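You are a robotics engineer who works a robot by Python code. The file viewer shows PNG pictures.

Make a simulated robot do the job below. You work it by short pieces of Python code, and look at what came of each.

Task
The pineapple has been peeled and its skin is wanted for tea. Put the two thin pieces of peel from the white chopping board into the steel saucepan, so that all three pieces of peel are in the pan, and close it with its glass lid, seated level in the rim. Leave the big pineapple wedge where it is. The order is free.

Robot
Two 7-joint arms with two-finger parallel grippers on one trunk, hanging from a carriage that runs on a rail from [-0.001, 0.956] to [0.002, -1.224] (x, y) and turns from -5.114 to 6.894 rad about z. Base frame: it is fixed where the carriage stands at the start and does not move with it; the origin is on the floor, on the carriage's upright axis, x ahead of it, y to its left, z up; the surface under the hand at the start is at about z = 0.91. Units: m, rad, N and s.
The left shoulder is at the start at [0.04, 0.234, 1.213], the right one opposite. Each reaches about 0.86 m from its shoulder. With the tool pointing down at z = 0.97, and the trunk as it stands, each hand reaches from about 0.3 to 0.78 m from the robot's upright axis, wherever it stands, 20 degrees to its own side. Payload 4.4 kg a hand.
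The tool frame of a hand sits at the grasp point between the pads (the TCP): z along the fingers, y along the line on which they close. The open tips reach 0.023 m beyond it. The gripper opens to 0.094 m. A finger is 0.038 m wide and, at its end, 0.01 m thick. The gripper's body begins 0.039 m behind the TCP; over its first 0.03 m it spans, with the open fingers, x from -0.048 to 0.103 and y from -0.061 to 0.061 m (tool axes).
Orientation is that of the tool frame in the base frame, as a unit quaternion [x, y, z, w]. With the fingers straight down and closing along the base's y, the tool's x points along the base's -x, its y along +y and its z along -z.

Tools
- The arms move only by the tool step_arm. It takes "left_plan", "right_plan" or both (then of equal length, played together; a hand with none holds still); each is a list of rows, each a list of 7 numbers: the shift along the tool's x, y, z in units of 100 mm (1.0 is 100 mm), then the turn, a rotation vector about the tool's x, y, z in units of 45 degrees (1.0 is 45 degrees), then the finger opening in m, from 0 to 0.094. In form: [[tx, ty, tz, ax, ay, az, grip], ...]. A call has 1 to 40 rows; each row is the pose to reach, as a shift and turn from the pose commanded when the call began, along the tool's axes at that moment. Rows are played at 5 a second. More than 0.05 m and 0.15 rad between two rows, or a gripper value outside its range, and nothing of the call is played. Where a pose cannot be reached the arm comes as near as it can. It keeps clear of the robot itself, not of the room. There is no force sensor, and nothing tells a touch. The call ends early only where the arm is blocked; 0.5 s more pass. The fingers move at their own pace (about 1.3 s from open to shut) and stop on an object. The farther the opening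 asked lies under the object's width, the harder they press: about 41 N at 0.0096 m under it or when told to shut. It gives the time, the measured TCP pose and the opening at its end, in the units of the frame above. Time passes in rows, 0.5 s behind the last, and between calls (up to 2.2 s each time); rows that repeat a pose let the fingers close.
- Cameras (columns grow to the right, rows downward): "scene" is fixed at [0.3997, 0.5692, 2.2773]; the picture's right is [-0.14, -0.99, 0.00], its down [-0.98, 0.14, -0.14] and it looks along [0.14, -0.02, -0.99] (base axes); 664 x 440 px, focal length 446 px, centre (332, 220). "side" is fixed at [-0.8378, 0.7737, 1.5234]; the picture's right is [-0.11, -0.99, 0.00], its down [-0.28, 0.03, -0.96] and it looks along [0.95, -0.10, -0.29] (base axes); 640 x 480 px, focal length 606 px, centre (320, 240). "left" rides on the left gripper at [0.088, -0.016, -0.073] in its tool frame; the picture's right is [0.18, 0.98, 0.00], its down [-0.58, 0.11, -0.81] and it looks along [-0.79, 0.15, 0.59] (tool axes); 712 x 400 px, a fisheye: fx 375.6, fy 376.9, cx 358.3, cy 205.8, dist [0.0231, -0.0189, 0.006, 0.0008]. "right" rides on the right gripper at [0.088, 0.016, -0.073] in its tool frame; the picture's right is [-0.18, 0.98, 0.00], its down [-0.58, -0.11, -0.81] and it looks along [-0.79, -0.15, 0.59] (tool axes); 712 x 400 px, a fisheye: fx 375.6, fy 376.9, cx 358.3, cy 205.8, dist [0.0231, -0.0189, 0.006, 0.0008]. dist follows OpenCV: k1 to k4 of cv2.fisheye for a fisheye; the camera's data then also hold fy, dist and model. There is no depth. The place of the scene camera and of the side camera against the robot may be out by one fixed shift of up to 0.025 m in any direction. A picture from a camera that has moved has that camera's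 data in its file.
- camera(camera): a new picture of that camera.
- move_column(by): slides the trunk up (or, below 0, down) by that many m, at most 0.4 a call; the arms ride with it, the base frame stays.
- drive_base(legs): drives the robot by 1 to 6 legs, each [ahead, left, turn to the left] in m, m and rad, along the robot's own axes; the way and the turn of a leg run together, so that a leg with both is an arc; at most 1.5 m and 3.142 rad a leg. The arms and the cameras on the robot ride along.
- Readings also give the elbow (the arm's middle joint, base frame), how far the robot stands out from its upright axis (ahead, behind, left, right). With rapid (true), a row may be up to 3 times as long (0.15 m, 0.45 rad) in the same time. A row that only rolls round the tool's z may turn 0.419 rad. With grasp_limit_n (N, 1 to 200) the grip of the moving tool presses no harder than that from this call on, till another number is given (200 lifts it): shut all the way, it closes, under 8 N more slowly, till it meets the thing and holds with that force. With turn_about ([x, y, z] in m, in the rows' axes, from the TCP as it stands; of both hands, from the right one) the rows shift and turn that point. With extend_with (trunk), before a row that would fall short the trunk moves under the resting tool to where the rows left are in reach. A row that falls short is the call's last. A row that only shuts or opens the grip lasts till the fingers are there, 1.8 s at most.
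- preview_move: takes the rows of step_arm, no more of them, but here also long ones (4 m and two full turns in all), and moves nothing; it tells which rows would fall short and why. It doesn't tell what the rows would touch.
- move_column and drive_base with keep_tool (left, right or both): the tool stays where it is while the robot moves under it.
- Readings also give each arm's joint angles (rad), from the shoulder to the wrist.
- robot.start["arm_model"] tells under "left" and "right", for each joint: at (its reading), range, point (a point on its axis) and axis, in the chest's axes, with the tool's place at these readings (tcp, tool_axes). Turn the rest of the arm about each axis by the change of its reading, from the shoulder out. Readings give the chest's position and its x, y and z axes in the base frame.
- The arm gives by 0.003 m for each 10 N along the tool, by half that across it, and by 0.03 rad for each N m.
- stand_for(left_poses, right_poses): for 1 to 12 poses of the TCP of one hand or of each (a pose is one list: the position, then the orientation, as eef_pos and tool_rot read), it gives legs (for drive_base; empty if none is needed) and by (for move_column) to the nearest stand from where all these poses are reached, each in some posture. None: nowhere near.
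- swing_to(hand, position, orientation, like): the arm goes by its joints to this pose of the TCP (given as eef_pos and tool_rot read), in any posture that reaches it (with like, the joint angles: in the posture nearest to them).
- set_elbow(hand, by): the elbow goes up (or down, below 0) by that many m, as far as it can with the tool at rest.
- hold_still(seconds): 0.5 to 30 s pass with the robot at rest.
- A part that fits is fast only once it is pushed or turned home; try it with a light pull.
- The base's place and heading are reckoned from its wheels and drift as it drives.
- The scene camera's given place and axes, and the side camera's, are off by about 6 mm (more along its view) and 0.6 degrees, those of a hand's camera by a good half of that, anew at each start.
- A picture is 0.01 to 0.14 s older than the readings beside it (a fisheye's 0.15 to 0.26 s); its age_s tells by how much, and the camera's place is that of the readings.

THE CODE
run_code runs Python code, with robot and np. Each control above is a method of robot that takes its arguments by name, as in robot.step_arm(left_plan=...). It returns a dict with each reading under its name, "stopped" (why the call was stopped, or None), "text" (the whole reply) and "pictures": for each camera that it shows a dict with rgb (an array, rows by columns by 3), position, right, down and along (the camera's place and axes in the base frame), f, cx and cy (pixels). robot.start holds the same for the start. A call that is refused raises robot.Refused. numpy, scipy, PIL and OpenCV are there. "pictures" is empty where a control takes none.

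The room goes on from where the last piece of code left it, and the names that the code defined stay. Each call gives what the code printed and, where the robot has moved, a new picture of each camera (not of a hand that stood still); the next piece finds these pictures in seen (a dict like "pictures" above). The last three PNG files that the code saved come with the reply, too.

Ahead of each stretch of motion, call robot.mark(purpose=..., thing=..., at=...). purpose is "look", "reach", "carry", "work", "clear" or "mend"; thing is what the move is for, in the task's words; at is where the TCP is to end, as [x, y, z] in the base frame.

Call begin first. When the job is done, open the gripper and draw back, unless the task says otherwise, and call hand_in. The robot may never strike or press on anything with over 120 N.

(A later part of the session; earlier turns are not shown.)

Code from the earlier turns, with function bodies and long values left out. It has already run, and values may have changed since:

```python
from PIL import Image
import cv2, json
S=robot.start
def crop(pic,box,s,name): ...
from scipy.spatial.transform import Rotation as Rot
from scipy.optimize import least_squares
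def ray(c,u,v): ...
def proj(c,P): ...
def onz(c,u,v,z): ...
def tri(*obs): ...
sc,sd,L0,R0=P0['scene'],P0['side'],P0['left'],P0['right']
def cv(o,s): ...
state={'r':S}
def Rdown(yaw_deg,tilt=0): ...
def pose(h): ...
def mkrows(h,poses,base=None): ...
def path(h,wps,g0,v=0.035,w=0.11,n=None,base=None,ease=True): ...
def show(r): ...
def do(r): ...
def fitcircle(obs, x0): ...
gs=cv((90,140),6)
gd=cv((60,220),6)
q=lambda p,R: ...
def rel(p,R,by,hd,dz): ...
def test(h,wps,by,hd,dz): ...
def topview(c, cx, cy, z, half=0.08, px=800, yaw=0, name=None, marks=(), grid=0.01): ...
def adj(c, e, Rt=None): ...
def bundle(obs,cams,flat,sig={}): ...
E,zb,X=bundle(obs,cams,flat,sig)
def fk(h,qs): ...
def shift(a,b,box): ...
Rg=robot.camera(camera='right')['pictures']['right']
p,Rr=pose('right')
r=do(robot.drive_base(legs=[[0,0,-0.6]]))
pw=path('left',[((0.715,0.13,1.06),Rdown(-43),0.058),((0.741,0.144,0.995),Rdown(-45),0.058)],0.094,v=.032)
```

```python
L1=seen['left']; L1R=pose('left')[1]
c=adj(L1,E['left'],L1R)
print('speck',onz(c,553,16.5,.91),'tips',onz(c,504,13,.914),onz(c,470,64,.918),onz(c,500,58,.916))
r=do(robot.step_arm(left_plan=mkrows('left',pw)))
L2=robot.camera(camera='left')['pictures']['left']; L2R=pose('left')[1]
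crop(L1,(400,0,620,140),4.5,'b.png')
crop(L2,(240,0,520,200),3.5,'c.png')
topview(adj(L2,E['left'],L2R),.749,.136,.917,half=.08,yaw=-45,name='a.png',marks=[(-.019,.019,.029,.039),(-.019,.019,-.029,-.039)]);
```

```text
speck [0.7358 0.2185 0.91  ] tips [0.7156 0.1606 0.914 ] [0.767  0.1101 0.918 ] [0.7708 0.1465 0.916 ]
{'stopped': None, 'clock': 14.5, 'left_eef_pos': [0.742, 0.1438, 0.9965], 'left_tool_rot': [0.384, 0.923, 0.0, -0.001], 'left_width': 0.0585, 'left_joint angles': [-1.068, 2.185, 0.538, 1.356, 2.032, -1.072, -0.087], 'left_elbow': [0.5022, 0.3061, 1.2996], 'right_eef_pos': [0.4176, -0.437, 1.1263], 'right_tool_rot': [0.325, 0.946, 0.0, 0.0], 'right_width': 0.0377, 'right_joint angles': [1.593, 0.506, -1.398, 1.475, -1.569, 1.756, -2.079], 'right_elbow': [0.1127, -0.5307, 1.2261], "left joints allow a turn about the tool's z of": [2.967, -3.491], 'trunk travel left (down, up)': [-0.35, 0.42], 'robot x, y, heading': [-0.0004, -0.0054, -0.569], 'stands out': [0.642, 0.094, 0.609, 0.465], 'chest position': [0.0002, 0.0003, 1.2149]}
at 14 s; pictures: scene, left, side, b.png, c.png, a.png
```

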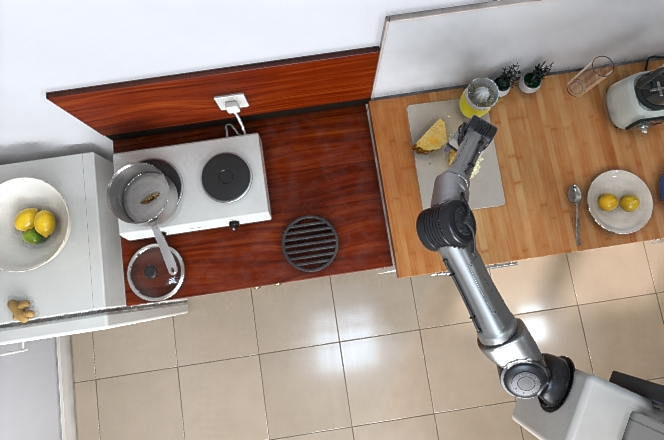

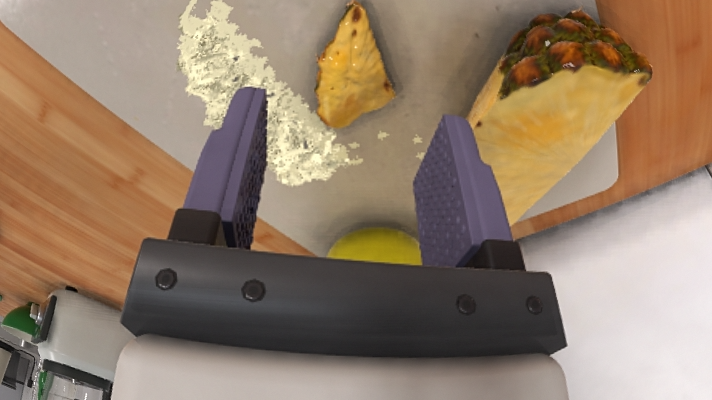

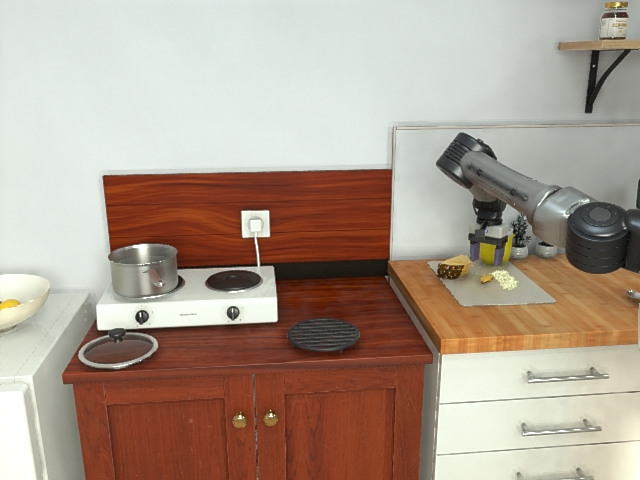

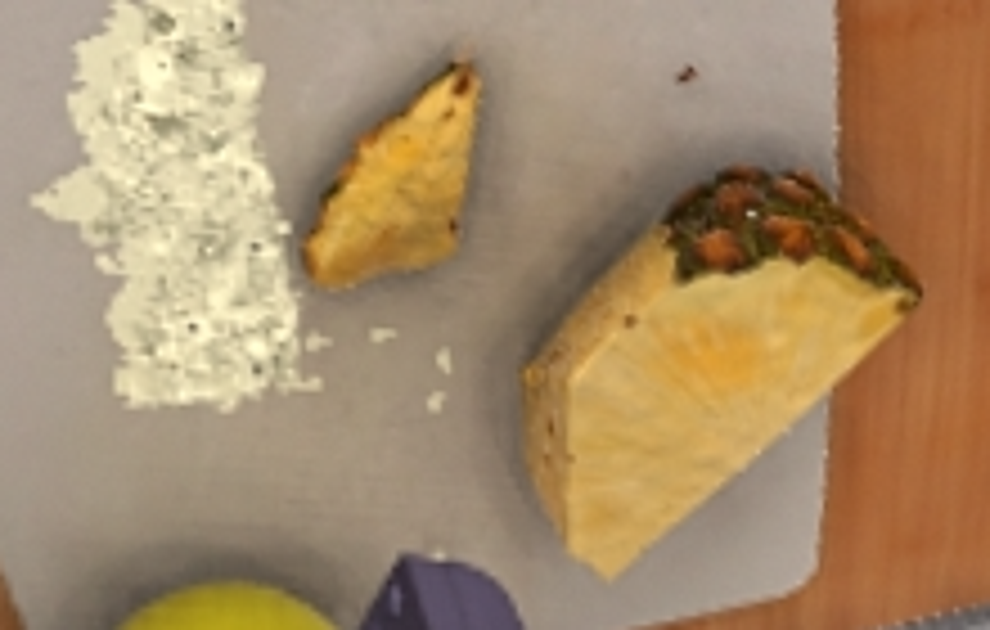

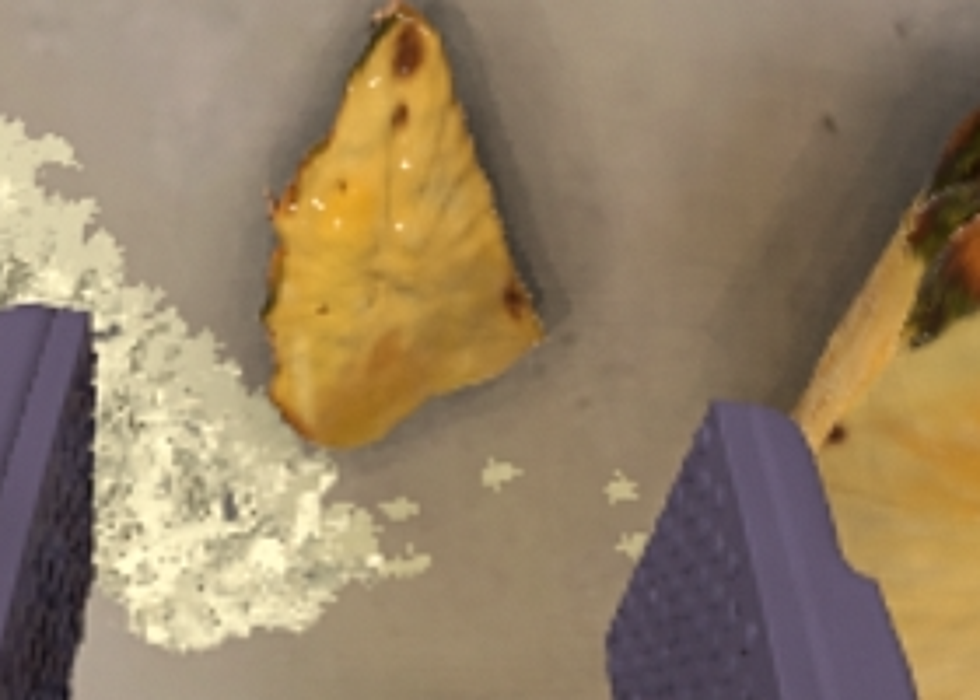

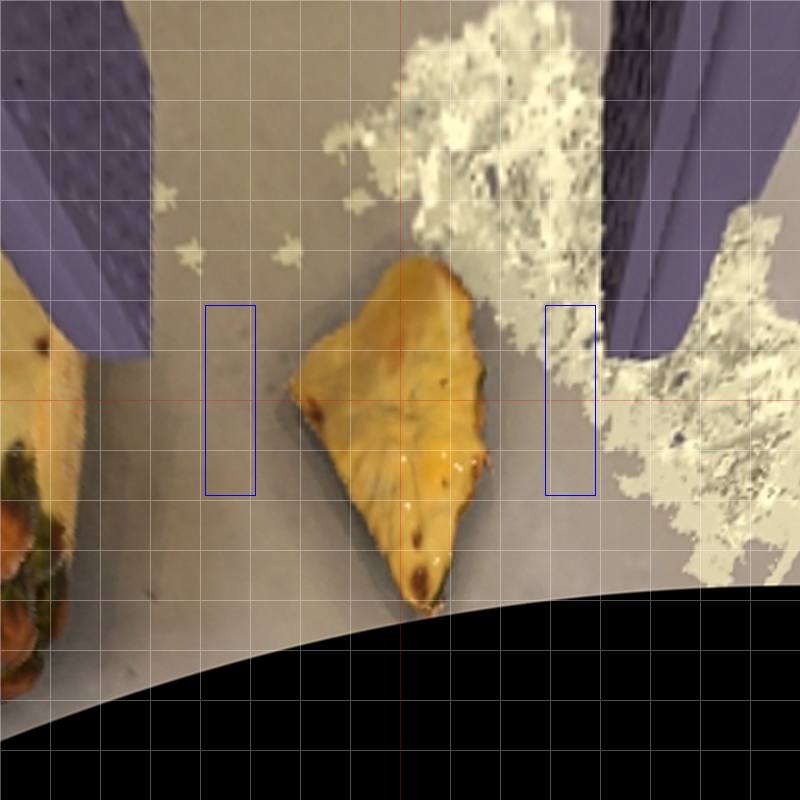

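```python
f6=cv((400,0),4.5); f7=cv((240,0),3.5)
p,Rr=pose('left')
for nm,c in (('nom',L2),('adj',adj(L2,E['left'],L2R))):
  for n,uv in [('-y near',f7(88,312)),('+y near',f7(712,403)),('-y far',f7(95,570)),('+y far',f7(607,640))]:
    o,d=ray(c,*uv); o=Rr.inv().apply(o-p); d=Rr.inv().apply(d)
    print(nm,n,o+d*(.023-o[2])/d[2])
for n,a,b in [('spot',(461,84),(406,50)),('spot2',(454,227),(514,298)),('c',(455,255),(542,338)),('crumb',(383,334),(498,472)),('crumb2',(444,359),(620,487)),('crumb3',(316,343),(398,509)),('wedge spot',(630,321),(836,435)),('edge',(358,143),(277,208))]:
    print(n,tri((L1,*f6(*a)),(L2,*f7(*b))),tri((adj(L1,E['left'],L1R),*f6(*a)),(adj(L2,E['left'],L2R),*f7(*b)))[0])
print(L2['position'],p+Rr.apply([.088,-.016,-.073]))
```

```text
nom -y near [ 0.0185 -0.0335  0.023 ]
nom +y near [0.0184 0.0238 0.023 ]
nom -y far [-0.0154 -0.0326  0.023 ]
nom +y far [-0.0167  0.0241  0.023 ]
adj -y near [ 0.0236 -0.0324  0.023 ]
adj +y near [0.0233 0.0246 0.023 ]
adj -y far [-0.01   -0.0316  0.023 ]
adj +y far [-0.0115  0.0248  0.023 ]
spot (array([0.7244, 0.1537, 0.9134]), array([0.0007, 0.0007])) [0.7218 0.1578 0.9122]
spot2 (array([0.7637, 0.1449, 0.9149]), array([0.0007, 0.0007])) [0.761  0.149  0.9139]
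c (array([0.773 , 0.1442, 0.9136]), array([0.0008, 0.0008])) [0.7702 0.1482 0.9127]
crumb (array([0.7968, 0.122 , 0.9075]), array([0.0007, 0.0007])) [0.794  0.126  0.9066]
crumb2 (array([0.8104, 0.1375, 0.9077]), array([0.0004, 0.0004])) [0.8076 0.1415 0.907 ]
crumb3 (array([0.7942, 0.1035, 0.9077]), array([0.0005, 0.0005])) [0.7914 0.1075 0.9066]
wedge spot (array([0.7801, 0.1792, 0.9487]), array([0.0003, 0.0003])) [0.7771 0.1831 0.9484]
edge (array([0.7344, 0.1256, 0.912 ]), array([0.0008, 0.0008])) [0.7317 0.1296 0.9108]
[0.6663 0.1951 1.0674] [0.6688 0.1949 1.0697]
at 14 s; pictures: none, as the robot has not moved
```

```python
p,Rr=pose('left')
g=.058
tgt=p+Rr.apply([-.020,.0075,.060]); print(tgt)
pw=path('left',[(p+Rr.apply([-.019,.007,.032]),Rr,g),(tgt,Rr,g)],g,v=.016)
rows=mkrows('left',pw); pv=robot.preview_move(left_plan=rows); print(pv['text'])
if 'every row' in pv['text']:
    r=do(robot.step_arm(left_plan=rows))
    L3=robot.camera(camera='left')['pictures']['left']; crop(L3,(180,40,520,280),3,'a.png')
    crop(robot.camera(camera='side')['pictures']['side'],(440,235,530,305),10,'b.png')
```

```text
[0.7613 0.1349 0.9365]
every row is in reach
{'stopped': None, 'clock': 16.4, 'left_eef_pos': [0.7629, 0.1322, 0.9389], 'left_tool_rot': [0.385, 0.923, -0.003, 0.001], 'left_width': 0.0586, 'left_joint angles': [-1.162, 2.426, 0.22, 1.201, 2.487, -0.829, -0.337], 'left_elbow': [0.5229, 0.2278, 1.303], 'right_eef_pos': [0.418, -0.4371, 1.1265], 'right_tool_rot': [0.325, 0.946, 0.0, 0.001], 'right_width': 0.0377, 'right_joint angles': [1.595, 0.506, -1.398, 1.475, -1.569, 1.758, -2.079], 'right_elbow': [0.1127, -0.5307, 1.2261], "left joints allow a turn about the tool's z of": [2.618, -3.491], 'trunk travel left (down, up)': [-0.35, 0.42], 'robot x, y, heading':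 [-0.0004, -0.0054, -0.569], 'stands out': [0.642, 0.094, 0.576, 0.465], 'chest position': [0.0006, 0.0003, 1.2146]}
at 17 s; pictures: scene, left, side, a.png, b.png
```

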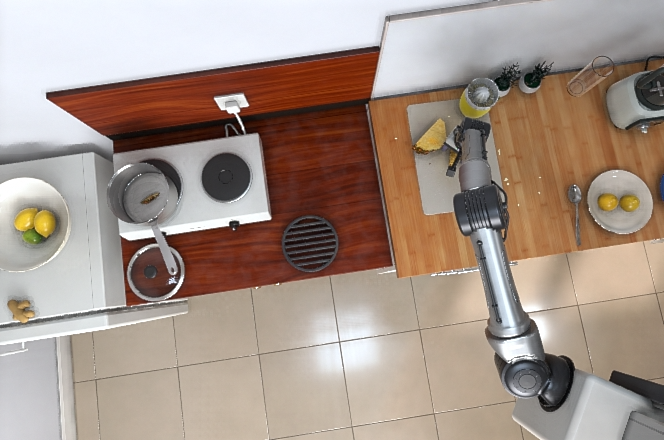

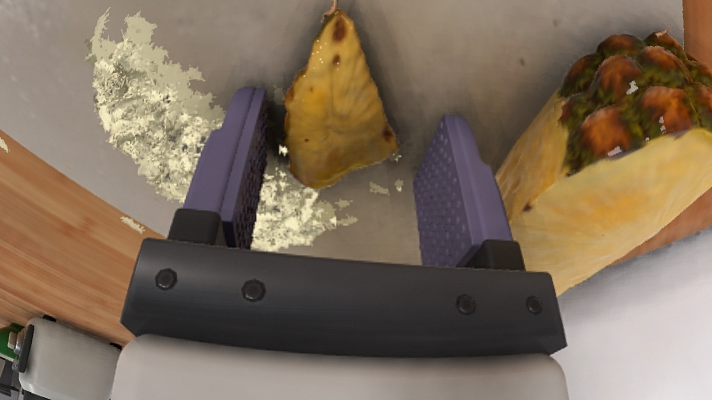

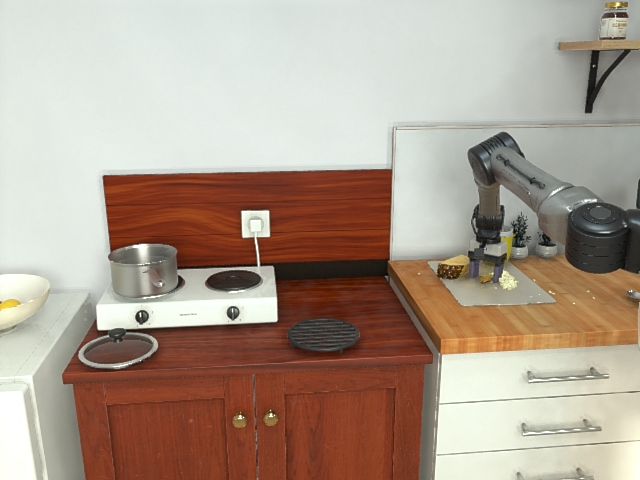

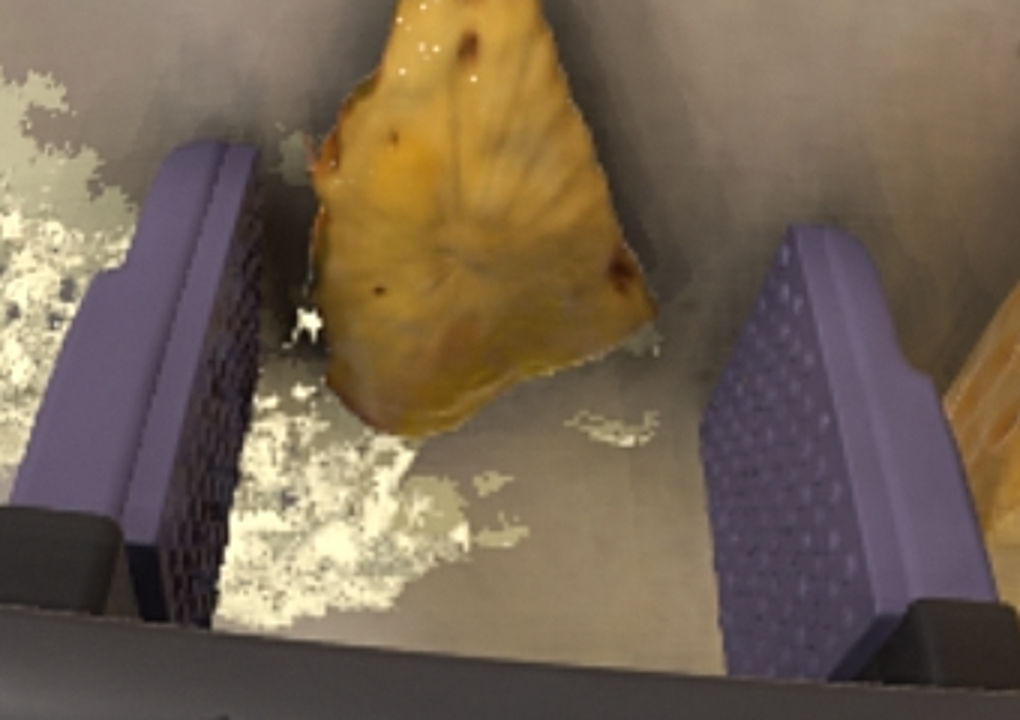

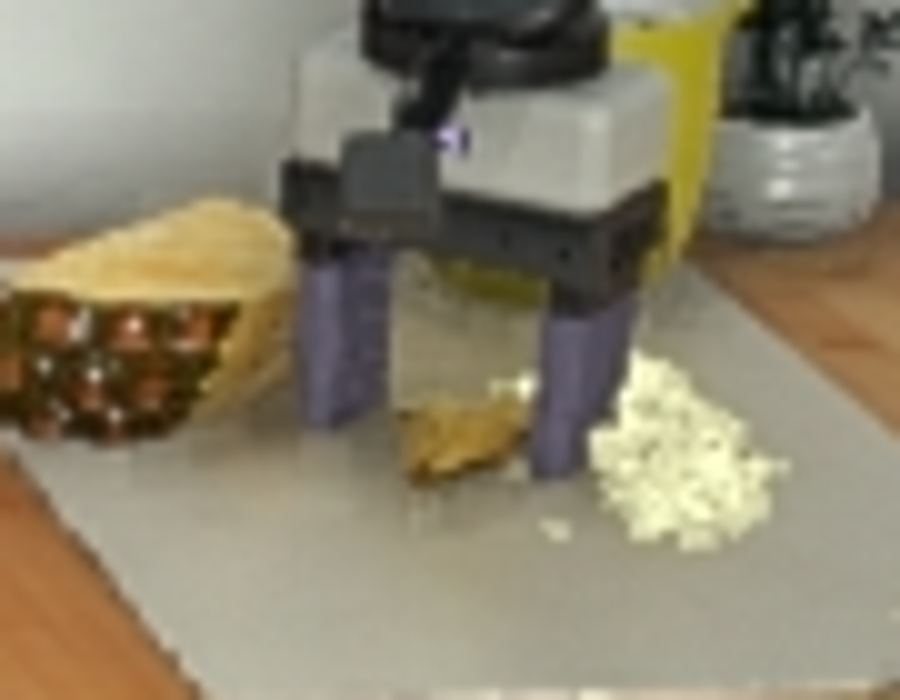

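```python
sc3=robot.camera(camera='scene')['pictures']['scene']; sd3=robot.camera(camera='side')['pictures']['side']
a=crop(sc,(340,70,664,290),3,'a.png'); b=crop(sc3,(340,70,664,290),3,'a.png')
Image.fromarray(np.vstack([np.array(a),np.array(b)])).save('a.png')
crop(sd3,(380,230,640,360),5,'b.png')
crop(L3,(0,0,400,270),3,'c.png')
print(L3['position'],L3['age_s'])
```

```text
[0.6889 0.1841 1.0091] 0.212
at 19 s; pictures: a.png, b.png, c.png
```

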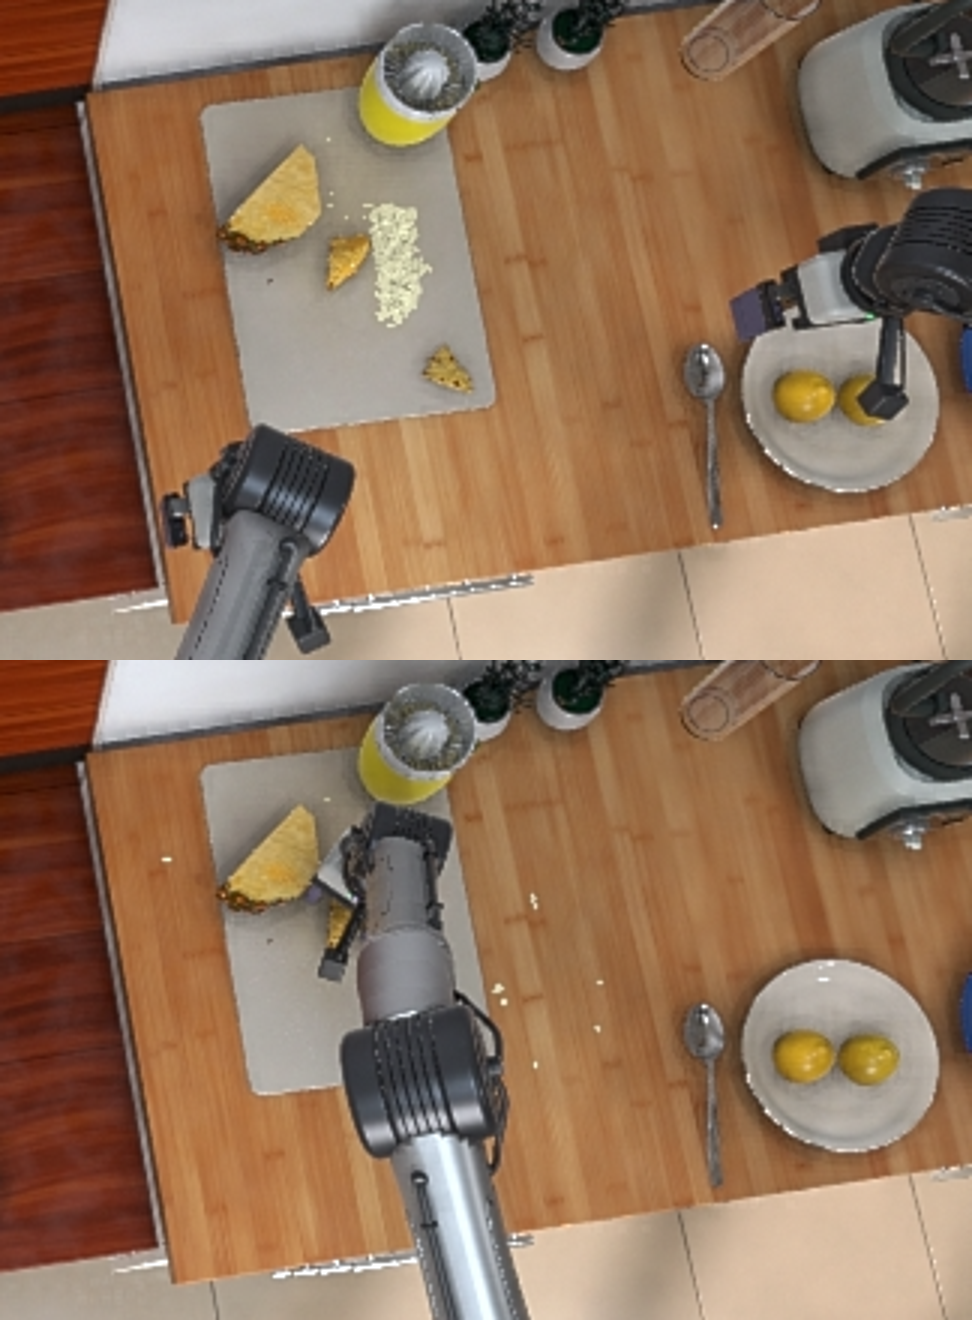

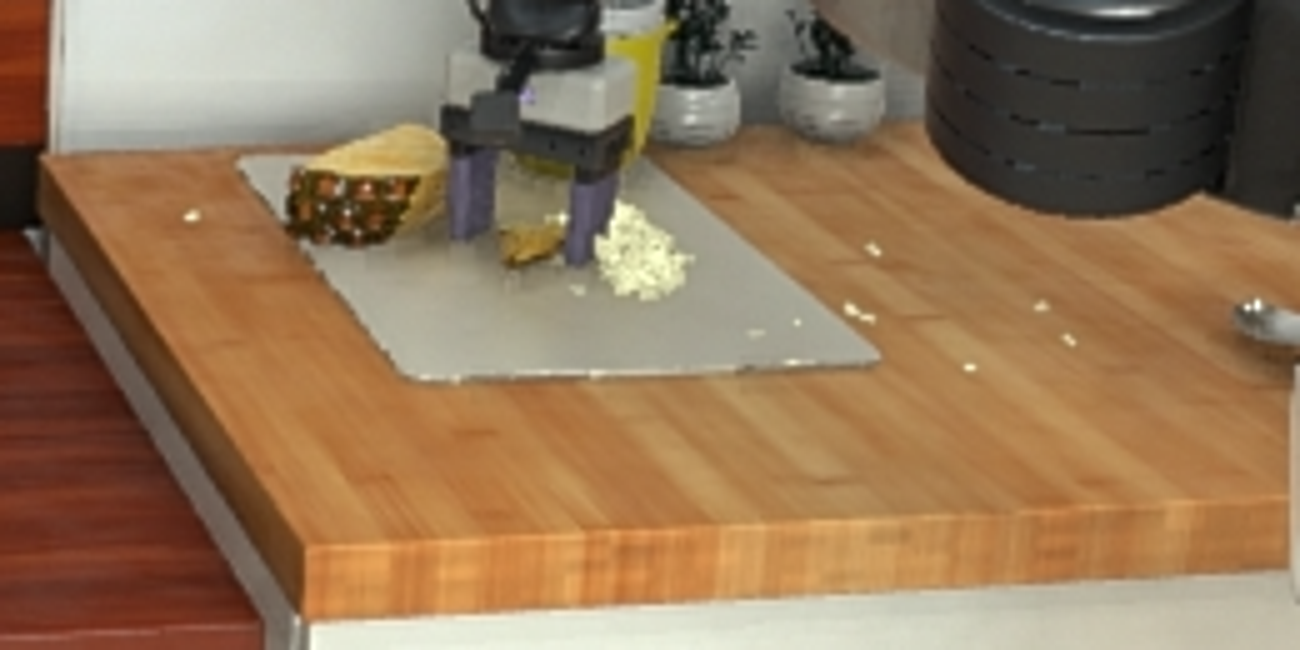

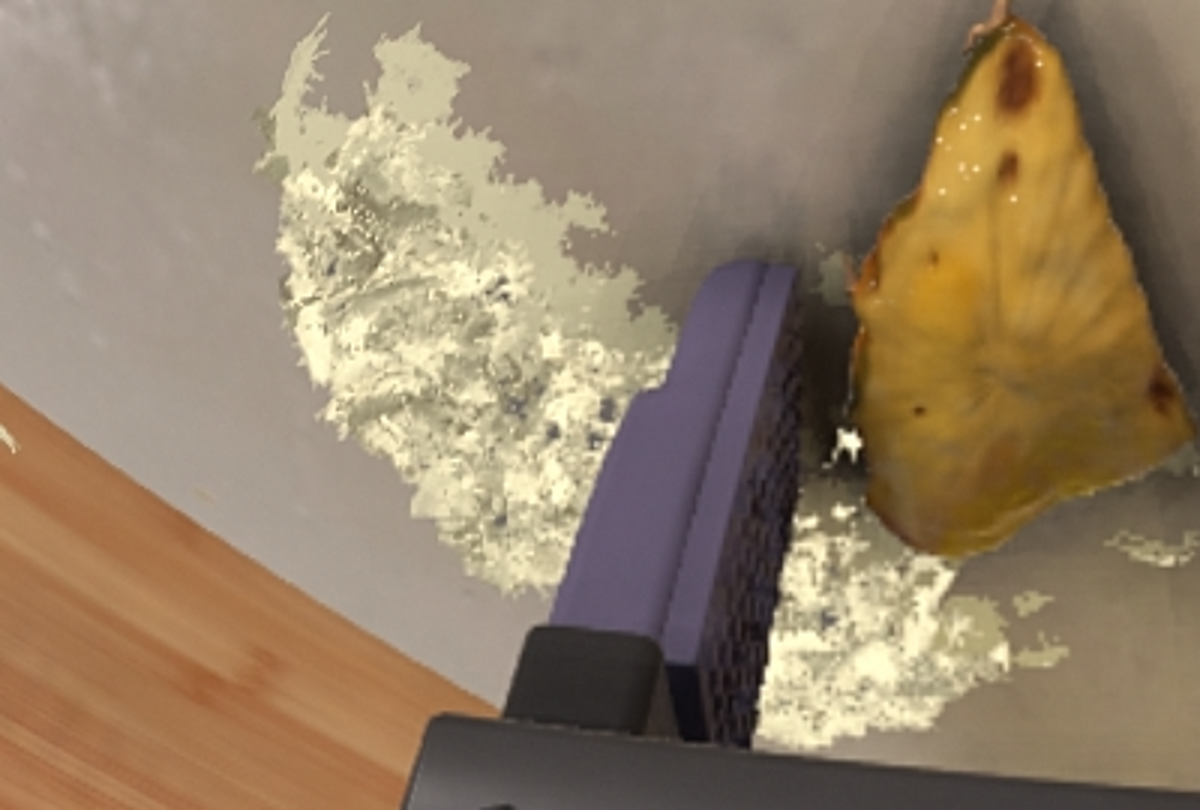

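```python
L4=robot.camera(camera='left')['pictures']['left']; print(L4['position'],shift(L3,L4,(290,0,400,190)))
f8=cv((0,0),3)
PP=[tri((L1,*f6(461,84)),(L2,*f7(406,50)))[0],tri((L1,*f6(454,227)),(L2,*f7(514,298)))[0],tri((L1,*f6(358,143)),(L2,*f7(277,208)))[0],tri((L1,*f6(630,321)),(L2,*f7(836,435)))[0],tri((L1,*f6(316,343)),(L2,*f7(398,509)))[0]]
UV=[f8(1018,78),f8(1162,388),f8(858,285),(528,207),f8(1028,603)]
s=least_squares(lambda t:(proj(adj(L3,np.r_[t,0,0,0]),np.array(PP))-np.array(UV)).ravel(),np.zeros(3)); print(s.x,s.fun,'cam z',L3['position'][2]+s.x[2],'tips z',L3['position'][2]+s.x[2]-.097)
for n,a,b in [('spot',f7(406,50),f8(1018,78)),('dot',f7(342,185),f8(934,257)),('dot2',f7(324,309),f8(918,410)),('spot2',f7(514,298),f8(1162,388)),('c',f7(542,338),(397.5,144)),('edge',f7(277,208),f8(858,285))]:
    print(n,tri((L2,*a),(adj(L3,np.r_[s.x,0,0,0]),*b)))
Image.fromarray(L4['rgb']).resize((1424,800),Image.BICUBIC).save('a.png')
```

```text
[0.6889 0.184  1.0088] [-0.4395  4.7137]
[ 0.0003  0.0008 -0.0028] [-0.7326  0.1542  0.8628  2.1658 -0.4436 -0.0409  0.5779 -2.6458 -0.1567
  1.1683] cam z 1.0062539435646867 tips z 0.9092539435646867
spot (array([0.7233, 0.1546, 0.9156]), array([0.0004, 0.0004]))
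dot (array([0.7333, 0.1375, 0.9179]), array([0.0002, 0.0002]))
dot2 (array([0.7467, 0.1245, 0.9198]), array([0.0001, 0.0001]))
spot2 (array([0.7634, 0.1448, 0.914 ]), array([0., 0.]))
c (array([0.7718, 0.1442, 0.9136]), array([0.0002, 0.0002]))
edge (array([0.7332, 0.1267, 0.9137]), array([0.0004, 0.0004]))
at 21 s; pictures: a.png
```

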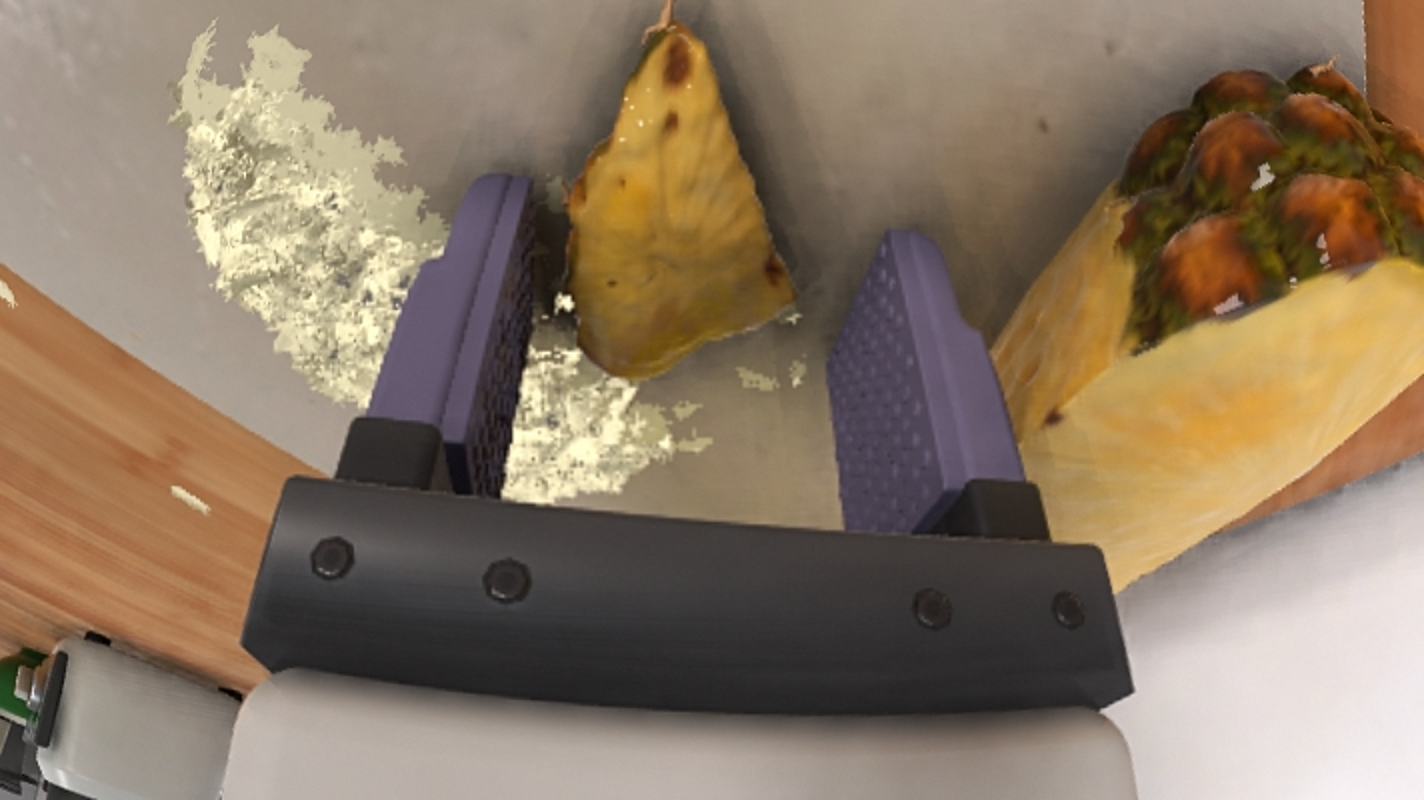

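```python
r=do(robot.step_arm(left_plan=[[0,0,-.015,0,0,0,.058],[0,0,-.015,0,0,0,0.0]],grasp_limit_n=7.5))
L5=robot.camera(camera='left')['pictures']['left']; crop(L5,(180,0,520,260),3,'a.png')
```

```text
{'stopped': None, 'clock': 27.0, 'left_eef_pos': [0.7617, 0.1346, 0.9371], 'left_tool_rot': [0.384, 0.923, 0.0, 0.0], 'left_width': 0.039, 'left_joint angles': [-1.162, 2.423, 0.22, 1.201, 2.478, -0.831, -0.332], 'left_elbow': [0.524, 0.2301, 1.2998], 'right_eef_pos': [0.418, -0.4372, 1.1268], 'right_tool_rot': [0.325, 0.946, 0.0, 0.001], 'right_width': 0.0377, 'right_joint angles': [1.595, 0.506, -1.396, 1.475, -1.569, 1.758, -2.079], 'right_elbow': [0.1127, -0.5307, 1.2261], "left joints allow a turn about the tool's z of": [2.618, -3.491], 'trunk travel left (down, up)': [-0.35, 0.42], 'robot x, y, heading': [-0.0004, -0.0054, -0.569], 'stands out': [0.642, 0.094, 0.577, 0.465], 'chest position': [0.0006, 0.0002, 1.2145]}
at 27 s; pictures: scene, left, side, a.png
```

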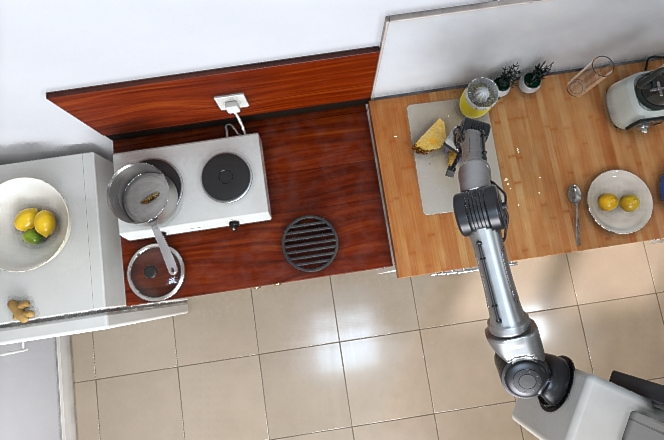

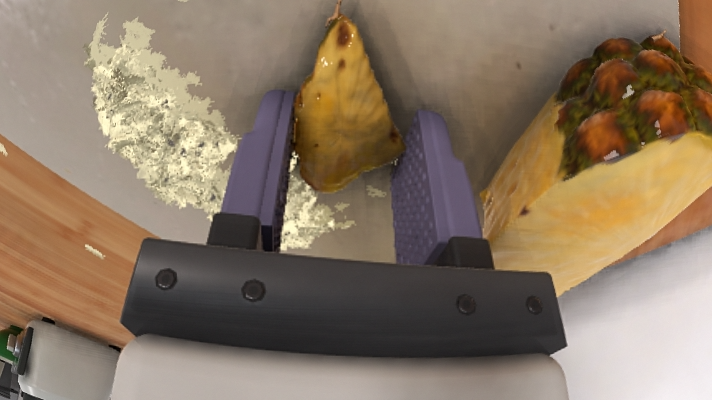

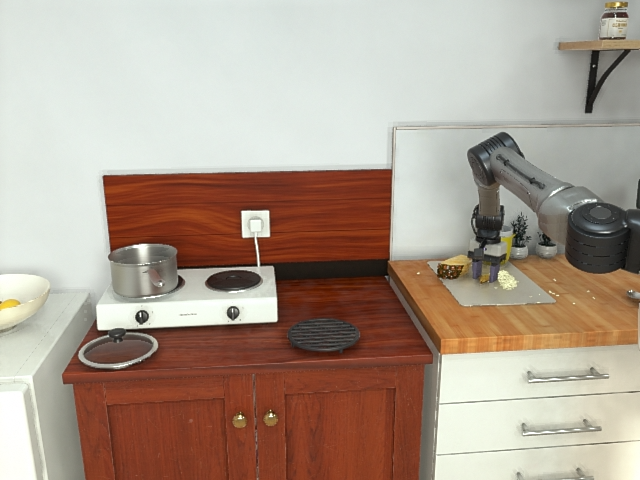

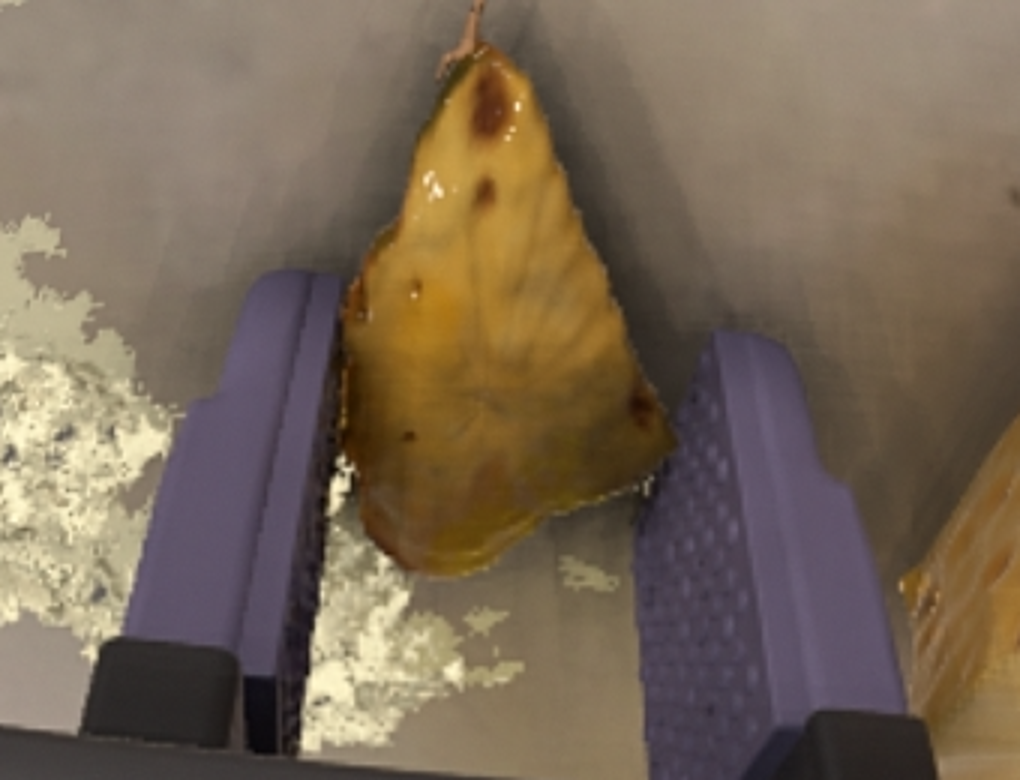

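```python
robot.mark(purpose='carry',thing='far piece of peel',at=[.64,.12,1.15])
p,Rr=pose('left')
pw=path('left',[(p+[0,0,.05],Rr,0),((0.71,0.13,1.085),Rdown(-41),0),((0.64,0.12,1.15),Rdown(-33),0)],0,v=.026)
r=do(robot.step_arm(left_plan=mkrows('left',pw)))
print(robot.stand_for(right_poses=[q((.74,1.09,1.0),Rdown(25)),q((.76,1.10,1.12),Rdown(25))])['text'])
print(onz(sc,70,400,0))
sc4=robot.camera(camera='scene')['pictures']['scene']; crop(sc4,(360,70,640,280),4,'a.png')
```

```text
{'stopped': None, 'clock': 29.9, 'left_eef_pos': [0.6401, 0.1179, 1.1475], 'left_tool_rot': [0.283, 0.959, 0.002, 0.003], 'left_width': 0.0389, 'left_joint angles': [-0.44, 2.309, 0.169, 1.777, 2.196, -1.129, 0.291], 'left_elbow': [0.4237, 0.3322, 1.4283], 'right_eef_pos': [0.4186, -0.4381, 1.1257], 'right_tool_rot': [0.325, 0.946, 0.0, 0.001], 'right_width': 0.0377, 'right_joint angles': [1.597, 0.506, -1.396, 1.475, -1.567, 1.759, -2.079], 'right_elbow': [0.1104, -0.5368, 1.2274], "left joints allow a turn about the tool's z of": [3.491, -2.967], 'trunk travel left (down, up)': [-0.35, 0.42], 'robot x, y, heading': [-0.0004, -0.0054, -0.569], 'stands out': [0.642, 0.094, 0.587, 0.465], 'chest position': [-0.0004, 0.0008, 1.2122]}
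legs: [[-0.5152, 0.8017, 0.0], [0.0, 0.0, 1.571]]
by: 0.0
[0.0174 1.9112 0.    ]
at 30 s; pictures: scene, left, side, a.png
```

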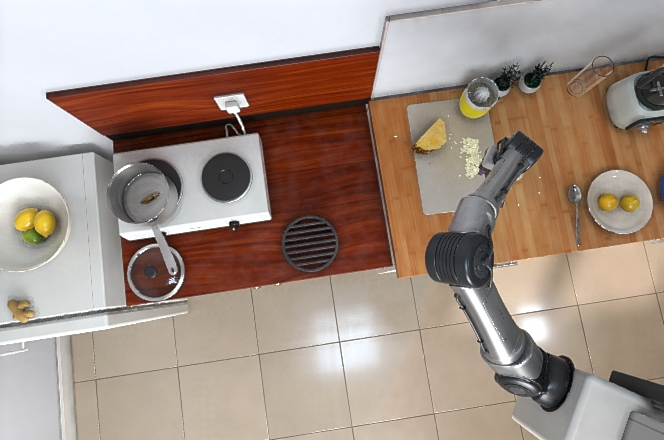

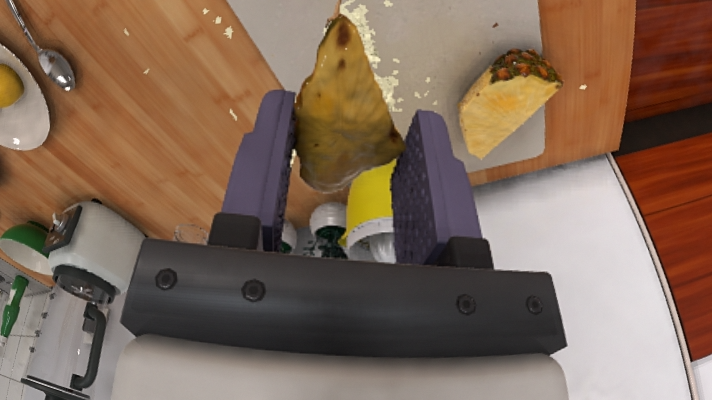

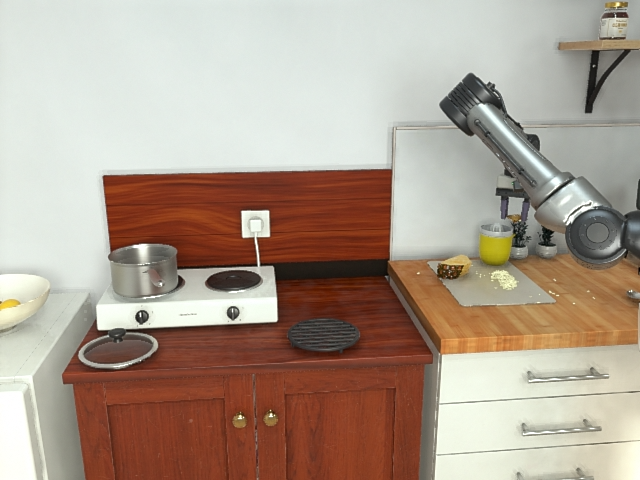

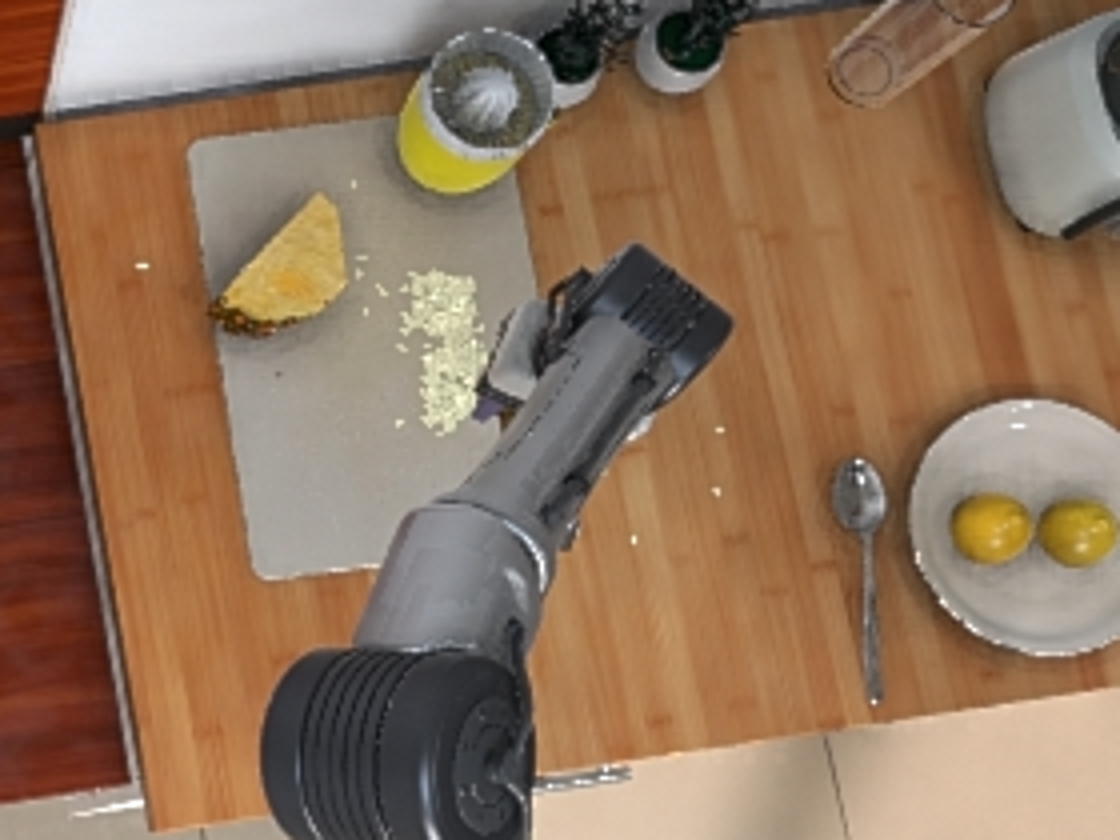

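```python
L6=robot.camera(camera='left')['pictures']['left']
a=crop(L6,(250,90,350,210),7,'a.png'); b=crop(L5,(250,90,350,210),7,'a.png')
Image.fromarray(np.hstack([np.array(b),np.array(a)])).save('a.png')
crop(robot.camera(camera='side')['pictures']['side'],(480,180,550,240),12,'b.png')
```

```text
at 30 s; pictures: a.png, b.png
```

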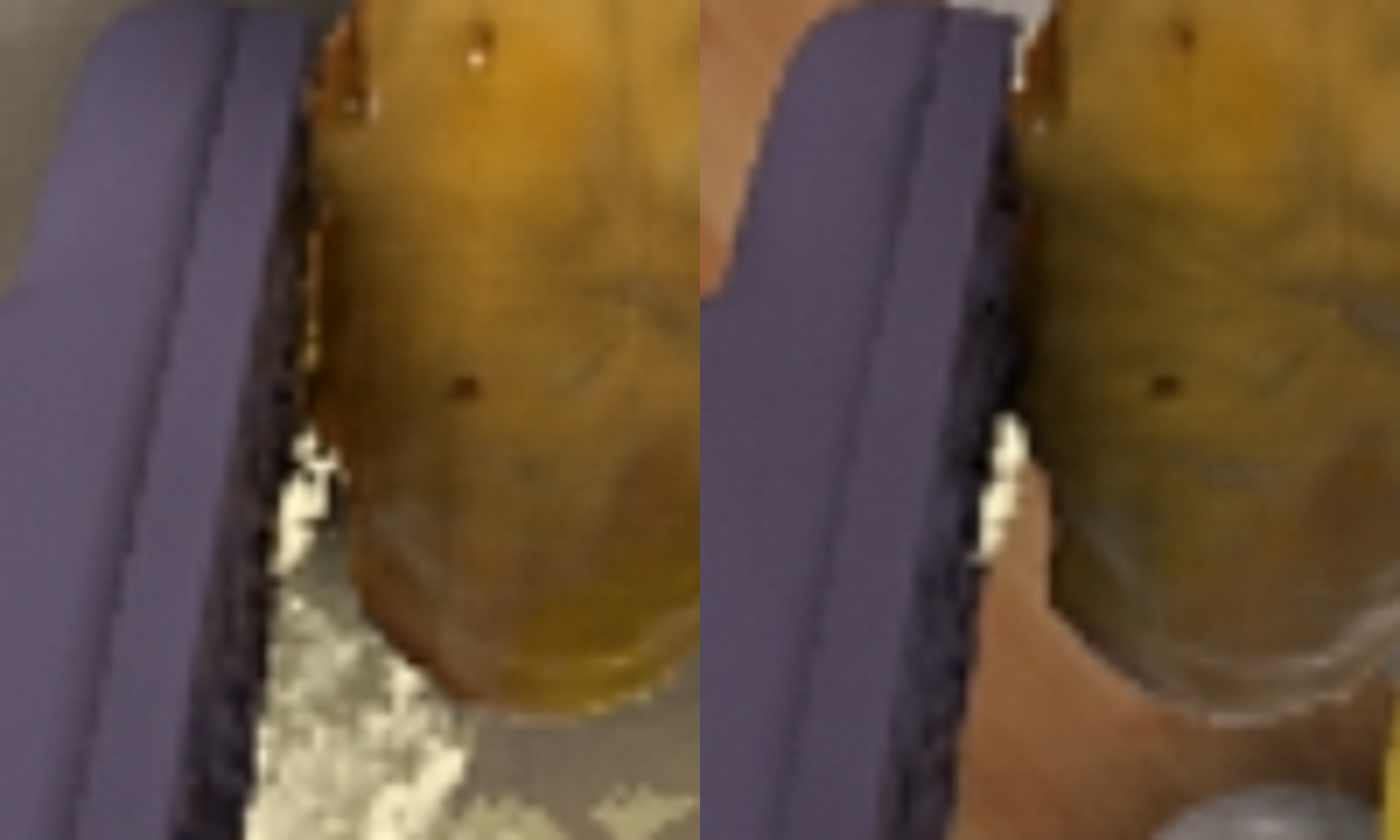

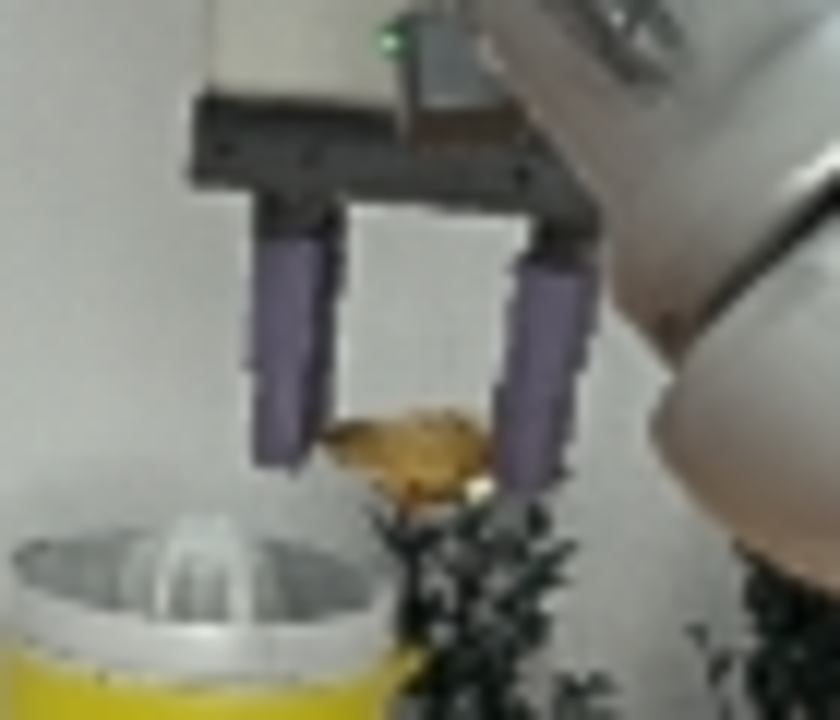

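```python
robot.mark(purpose='carry',thing='both pieces of peel to the saucepan',at=[.64,1.06,1.15])
hd=state['r']['robot x, y, heading'][2]; D=0.94
r=do(robot.drive_base(legs=[[D*np.sin(hd),D*np.cos(hd),0]]))
```

```text
{'stopped': None, 'clock': 35.2, 'left_eef_pos': [0.6381, 1.0762, 1.1465], 'left_tool_rot': [0.28, 0.96, 0.001, 0.001], 'left_width': 0.0389, 'left_joint angles': [-0.442, 2.309, 0.169, 1.775, 2.197, -1.131, 0.288], 'left_elbow': [0.4199, 1.2869, 1.4315], 'right_eef_pos': [0.4194, 0.5175, 1.1264], 'right_tool_rot': [0.322, 0.947, -0.001, 0.001], 'right_width': 0.0376, 'right_joint angles': [1.597, 0.506, -1.396, 1.475, -1.567, 1.759, -2.079], 'right_elbow': [0.1115, 0.4204, 1.2308], 'trunk travel left (down, up)': [-0.35, 0.42], 'robot x, y, heading': [0.0034, 0.9514, -0.563], 'stands out': [0.643, 0.094, 0.587, 0.465], 'chest position': [-0.002, 0.9518, 1.2133]}
at 35 s; pictures: scene, right, left, side
```

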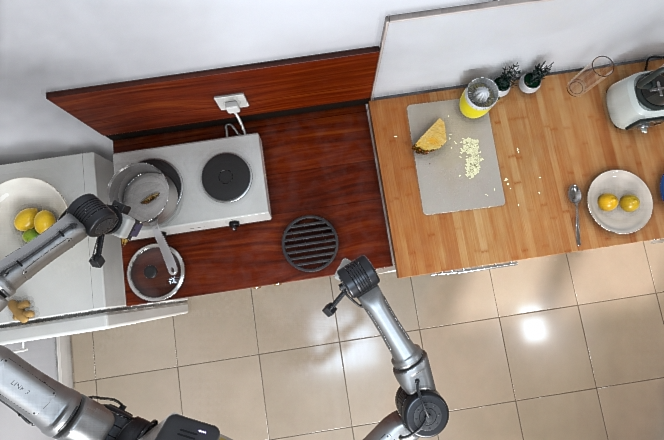

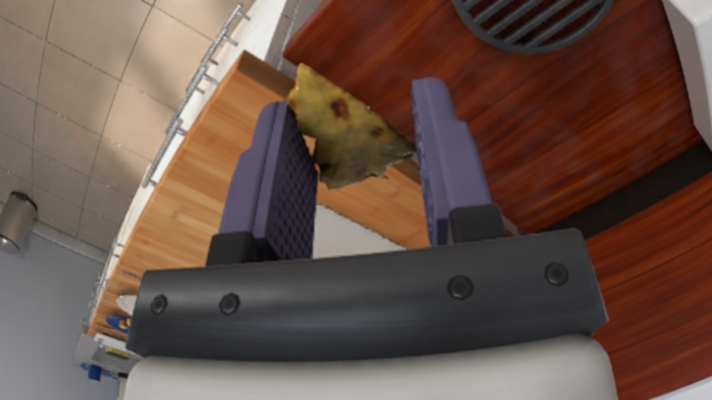

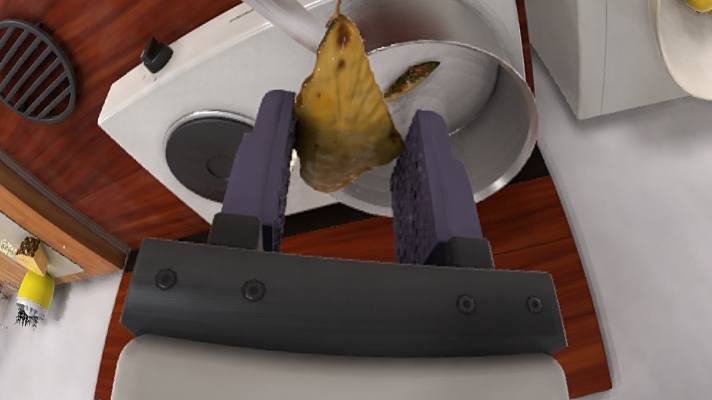

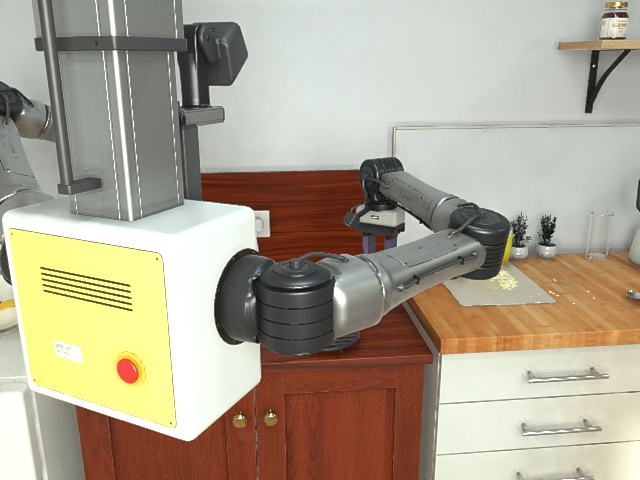

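```python
L7=robot.camera(camera='left')['pictures']['left']; L7R=pose('left')[1]
EL=np.array([-.001,.0045,-.0015,0,0,0]); 
sca=adj(sc,E['scene']); sda=adj(sd,E['side'])
panS=[gs(*p) for p in [(103,330),(130,230),(200,160),(290,137),(380,155),(450,220),(473,300),(450,400),(290,500),(200,480),(130,420)]]
panD=[gd(*p) for p in [(288,222),(340,178),(420,152),(520,141),(620,148),(690,168),(706,190),(660,232),(560,262),(450,270),(340,258)]]
lidS=[gs(*p) for p in [(222,810),(250,710),(320,640),(390,620),(530,680),(570,780),(545,880),(470,950),(380,970),(280,930)]]
lidD=[gd(*p) for p in [(107,810),(160,742),(260,693),(450,672),(550,695),(591,750),(550,815),(450,868),(330,895),(200,885),(130,855)]]
pan,_=fitcircle([(sca,panS),(sda,panD)],[.728,1.078,1.032,.085]); lid,_=fitcircle([(sca,lidS),(sda,lidD)],[.511,1.11,.86,.085]); print(pan,lid)
def circ(x,n=200):
    th=np.linspace(0,2*np.pi,n); return np.c_[x[0]+x[3]*np.cos(th),x[1]+x[3]*np.sin(th),np.full_like(th,x[2])]
def overlay(c,box,s,name,curves):
    im=np.array(crop(c,box,s,name))
    for Pp,col in curves:
        for u,v in proj(c,Pp): cv2.circle(im,(int((u+.5-box[0])*s),int((v+.5-box[1])*s)),1,col,-1)
    Image.fromarray(im).save(name)
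overlay(adj(L7,EL,L7R),(280,0,560,240),4,'a.png',[(circ(pan),(255,0,0))])
crop(L7,(280,0,560,240),4,'b.png')
```

```text
[0.7434 1.0893 1.0263 0.0887] [0.5245 1.123  0.8575 0.0924]
at 35 s; pictures: a.png, b.png
```

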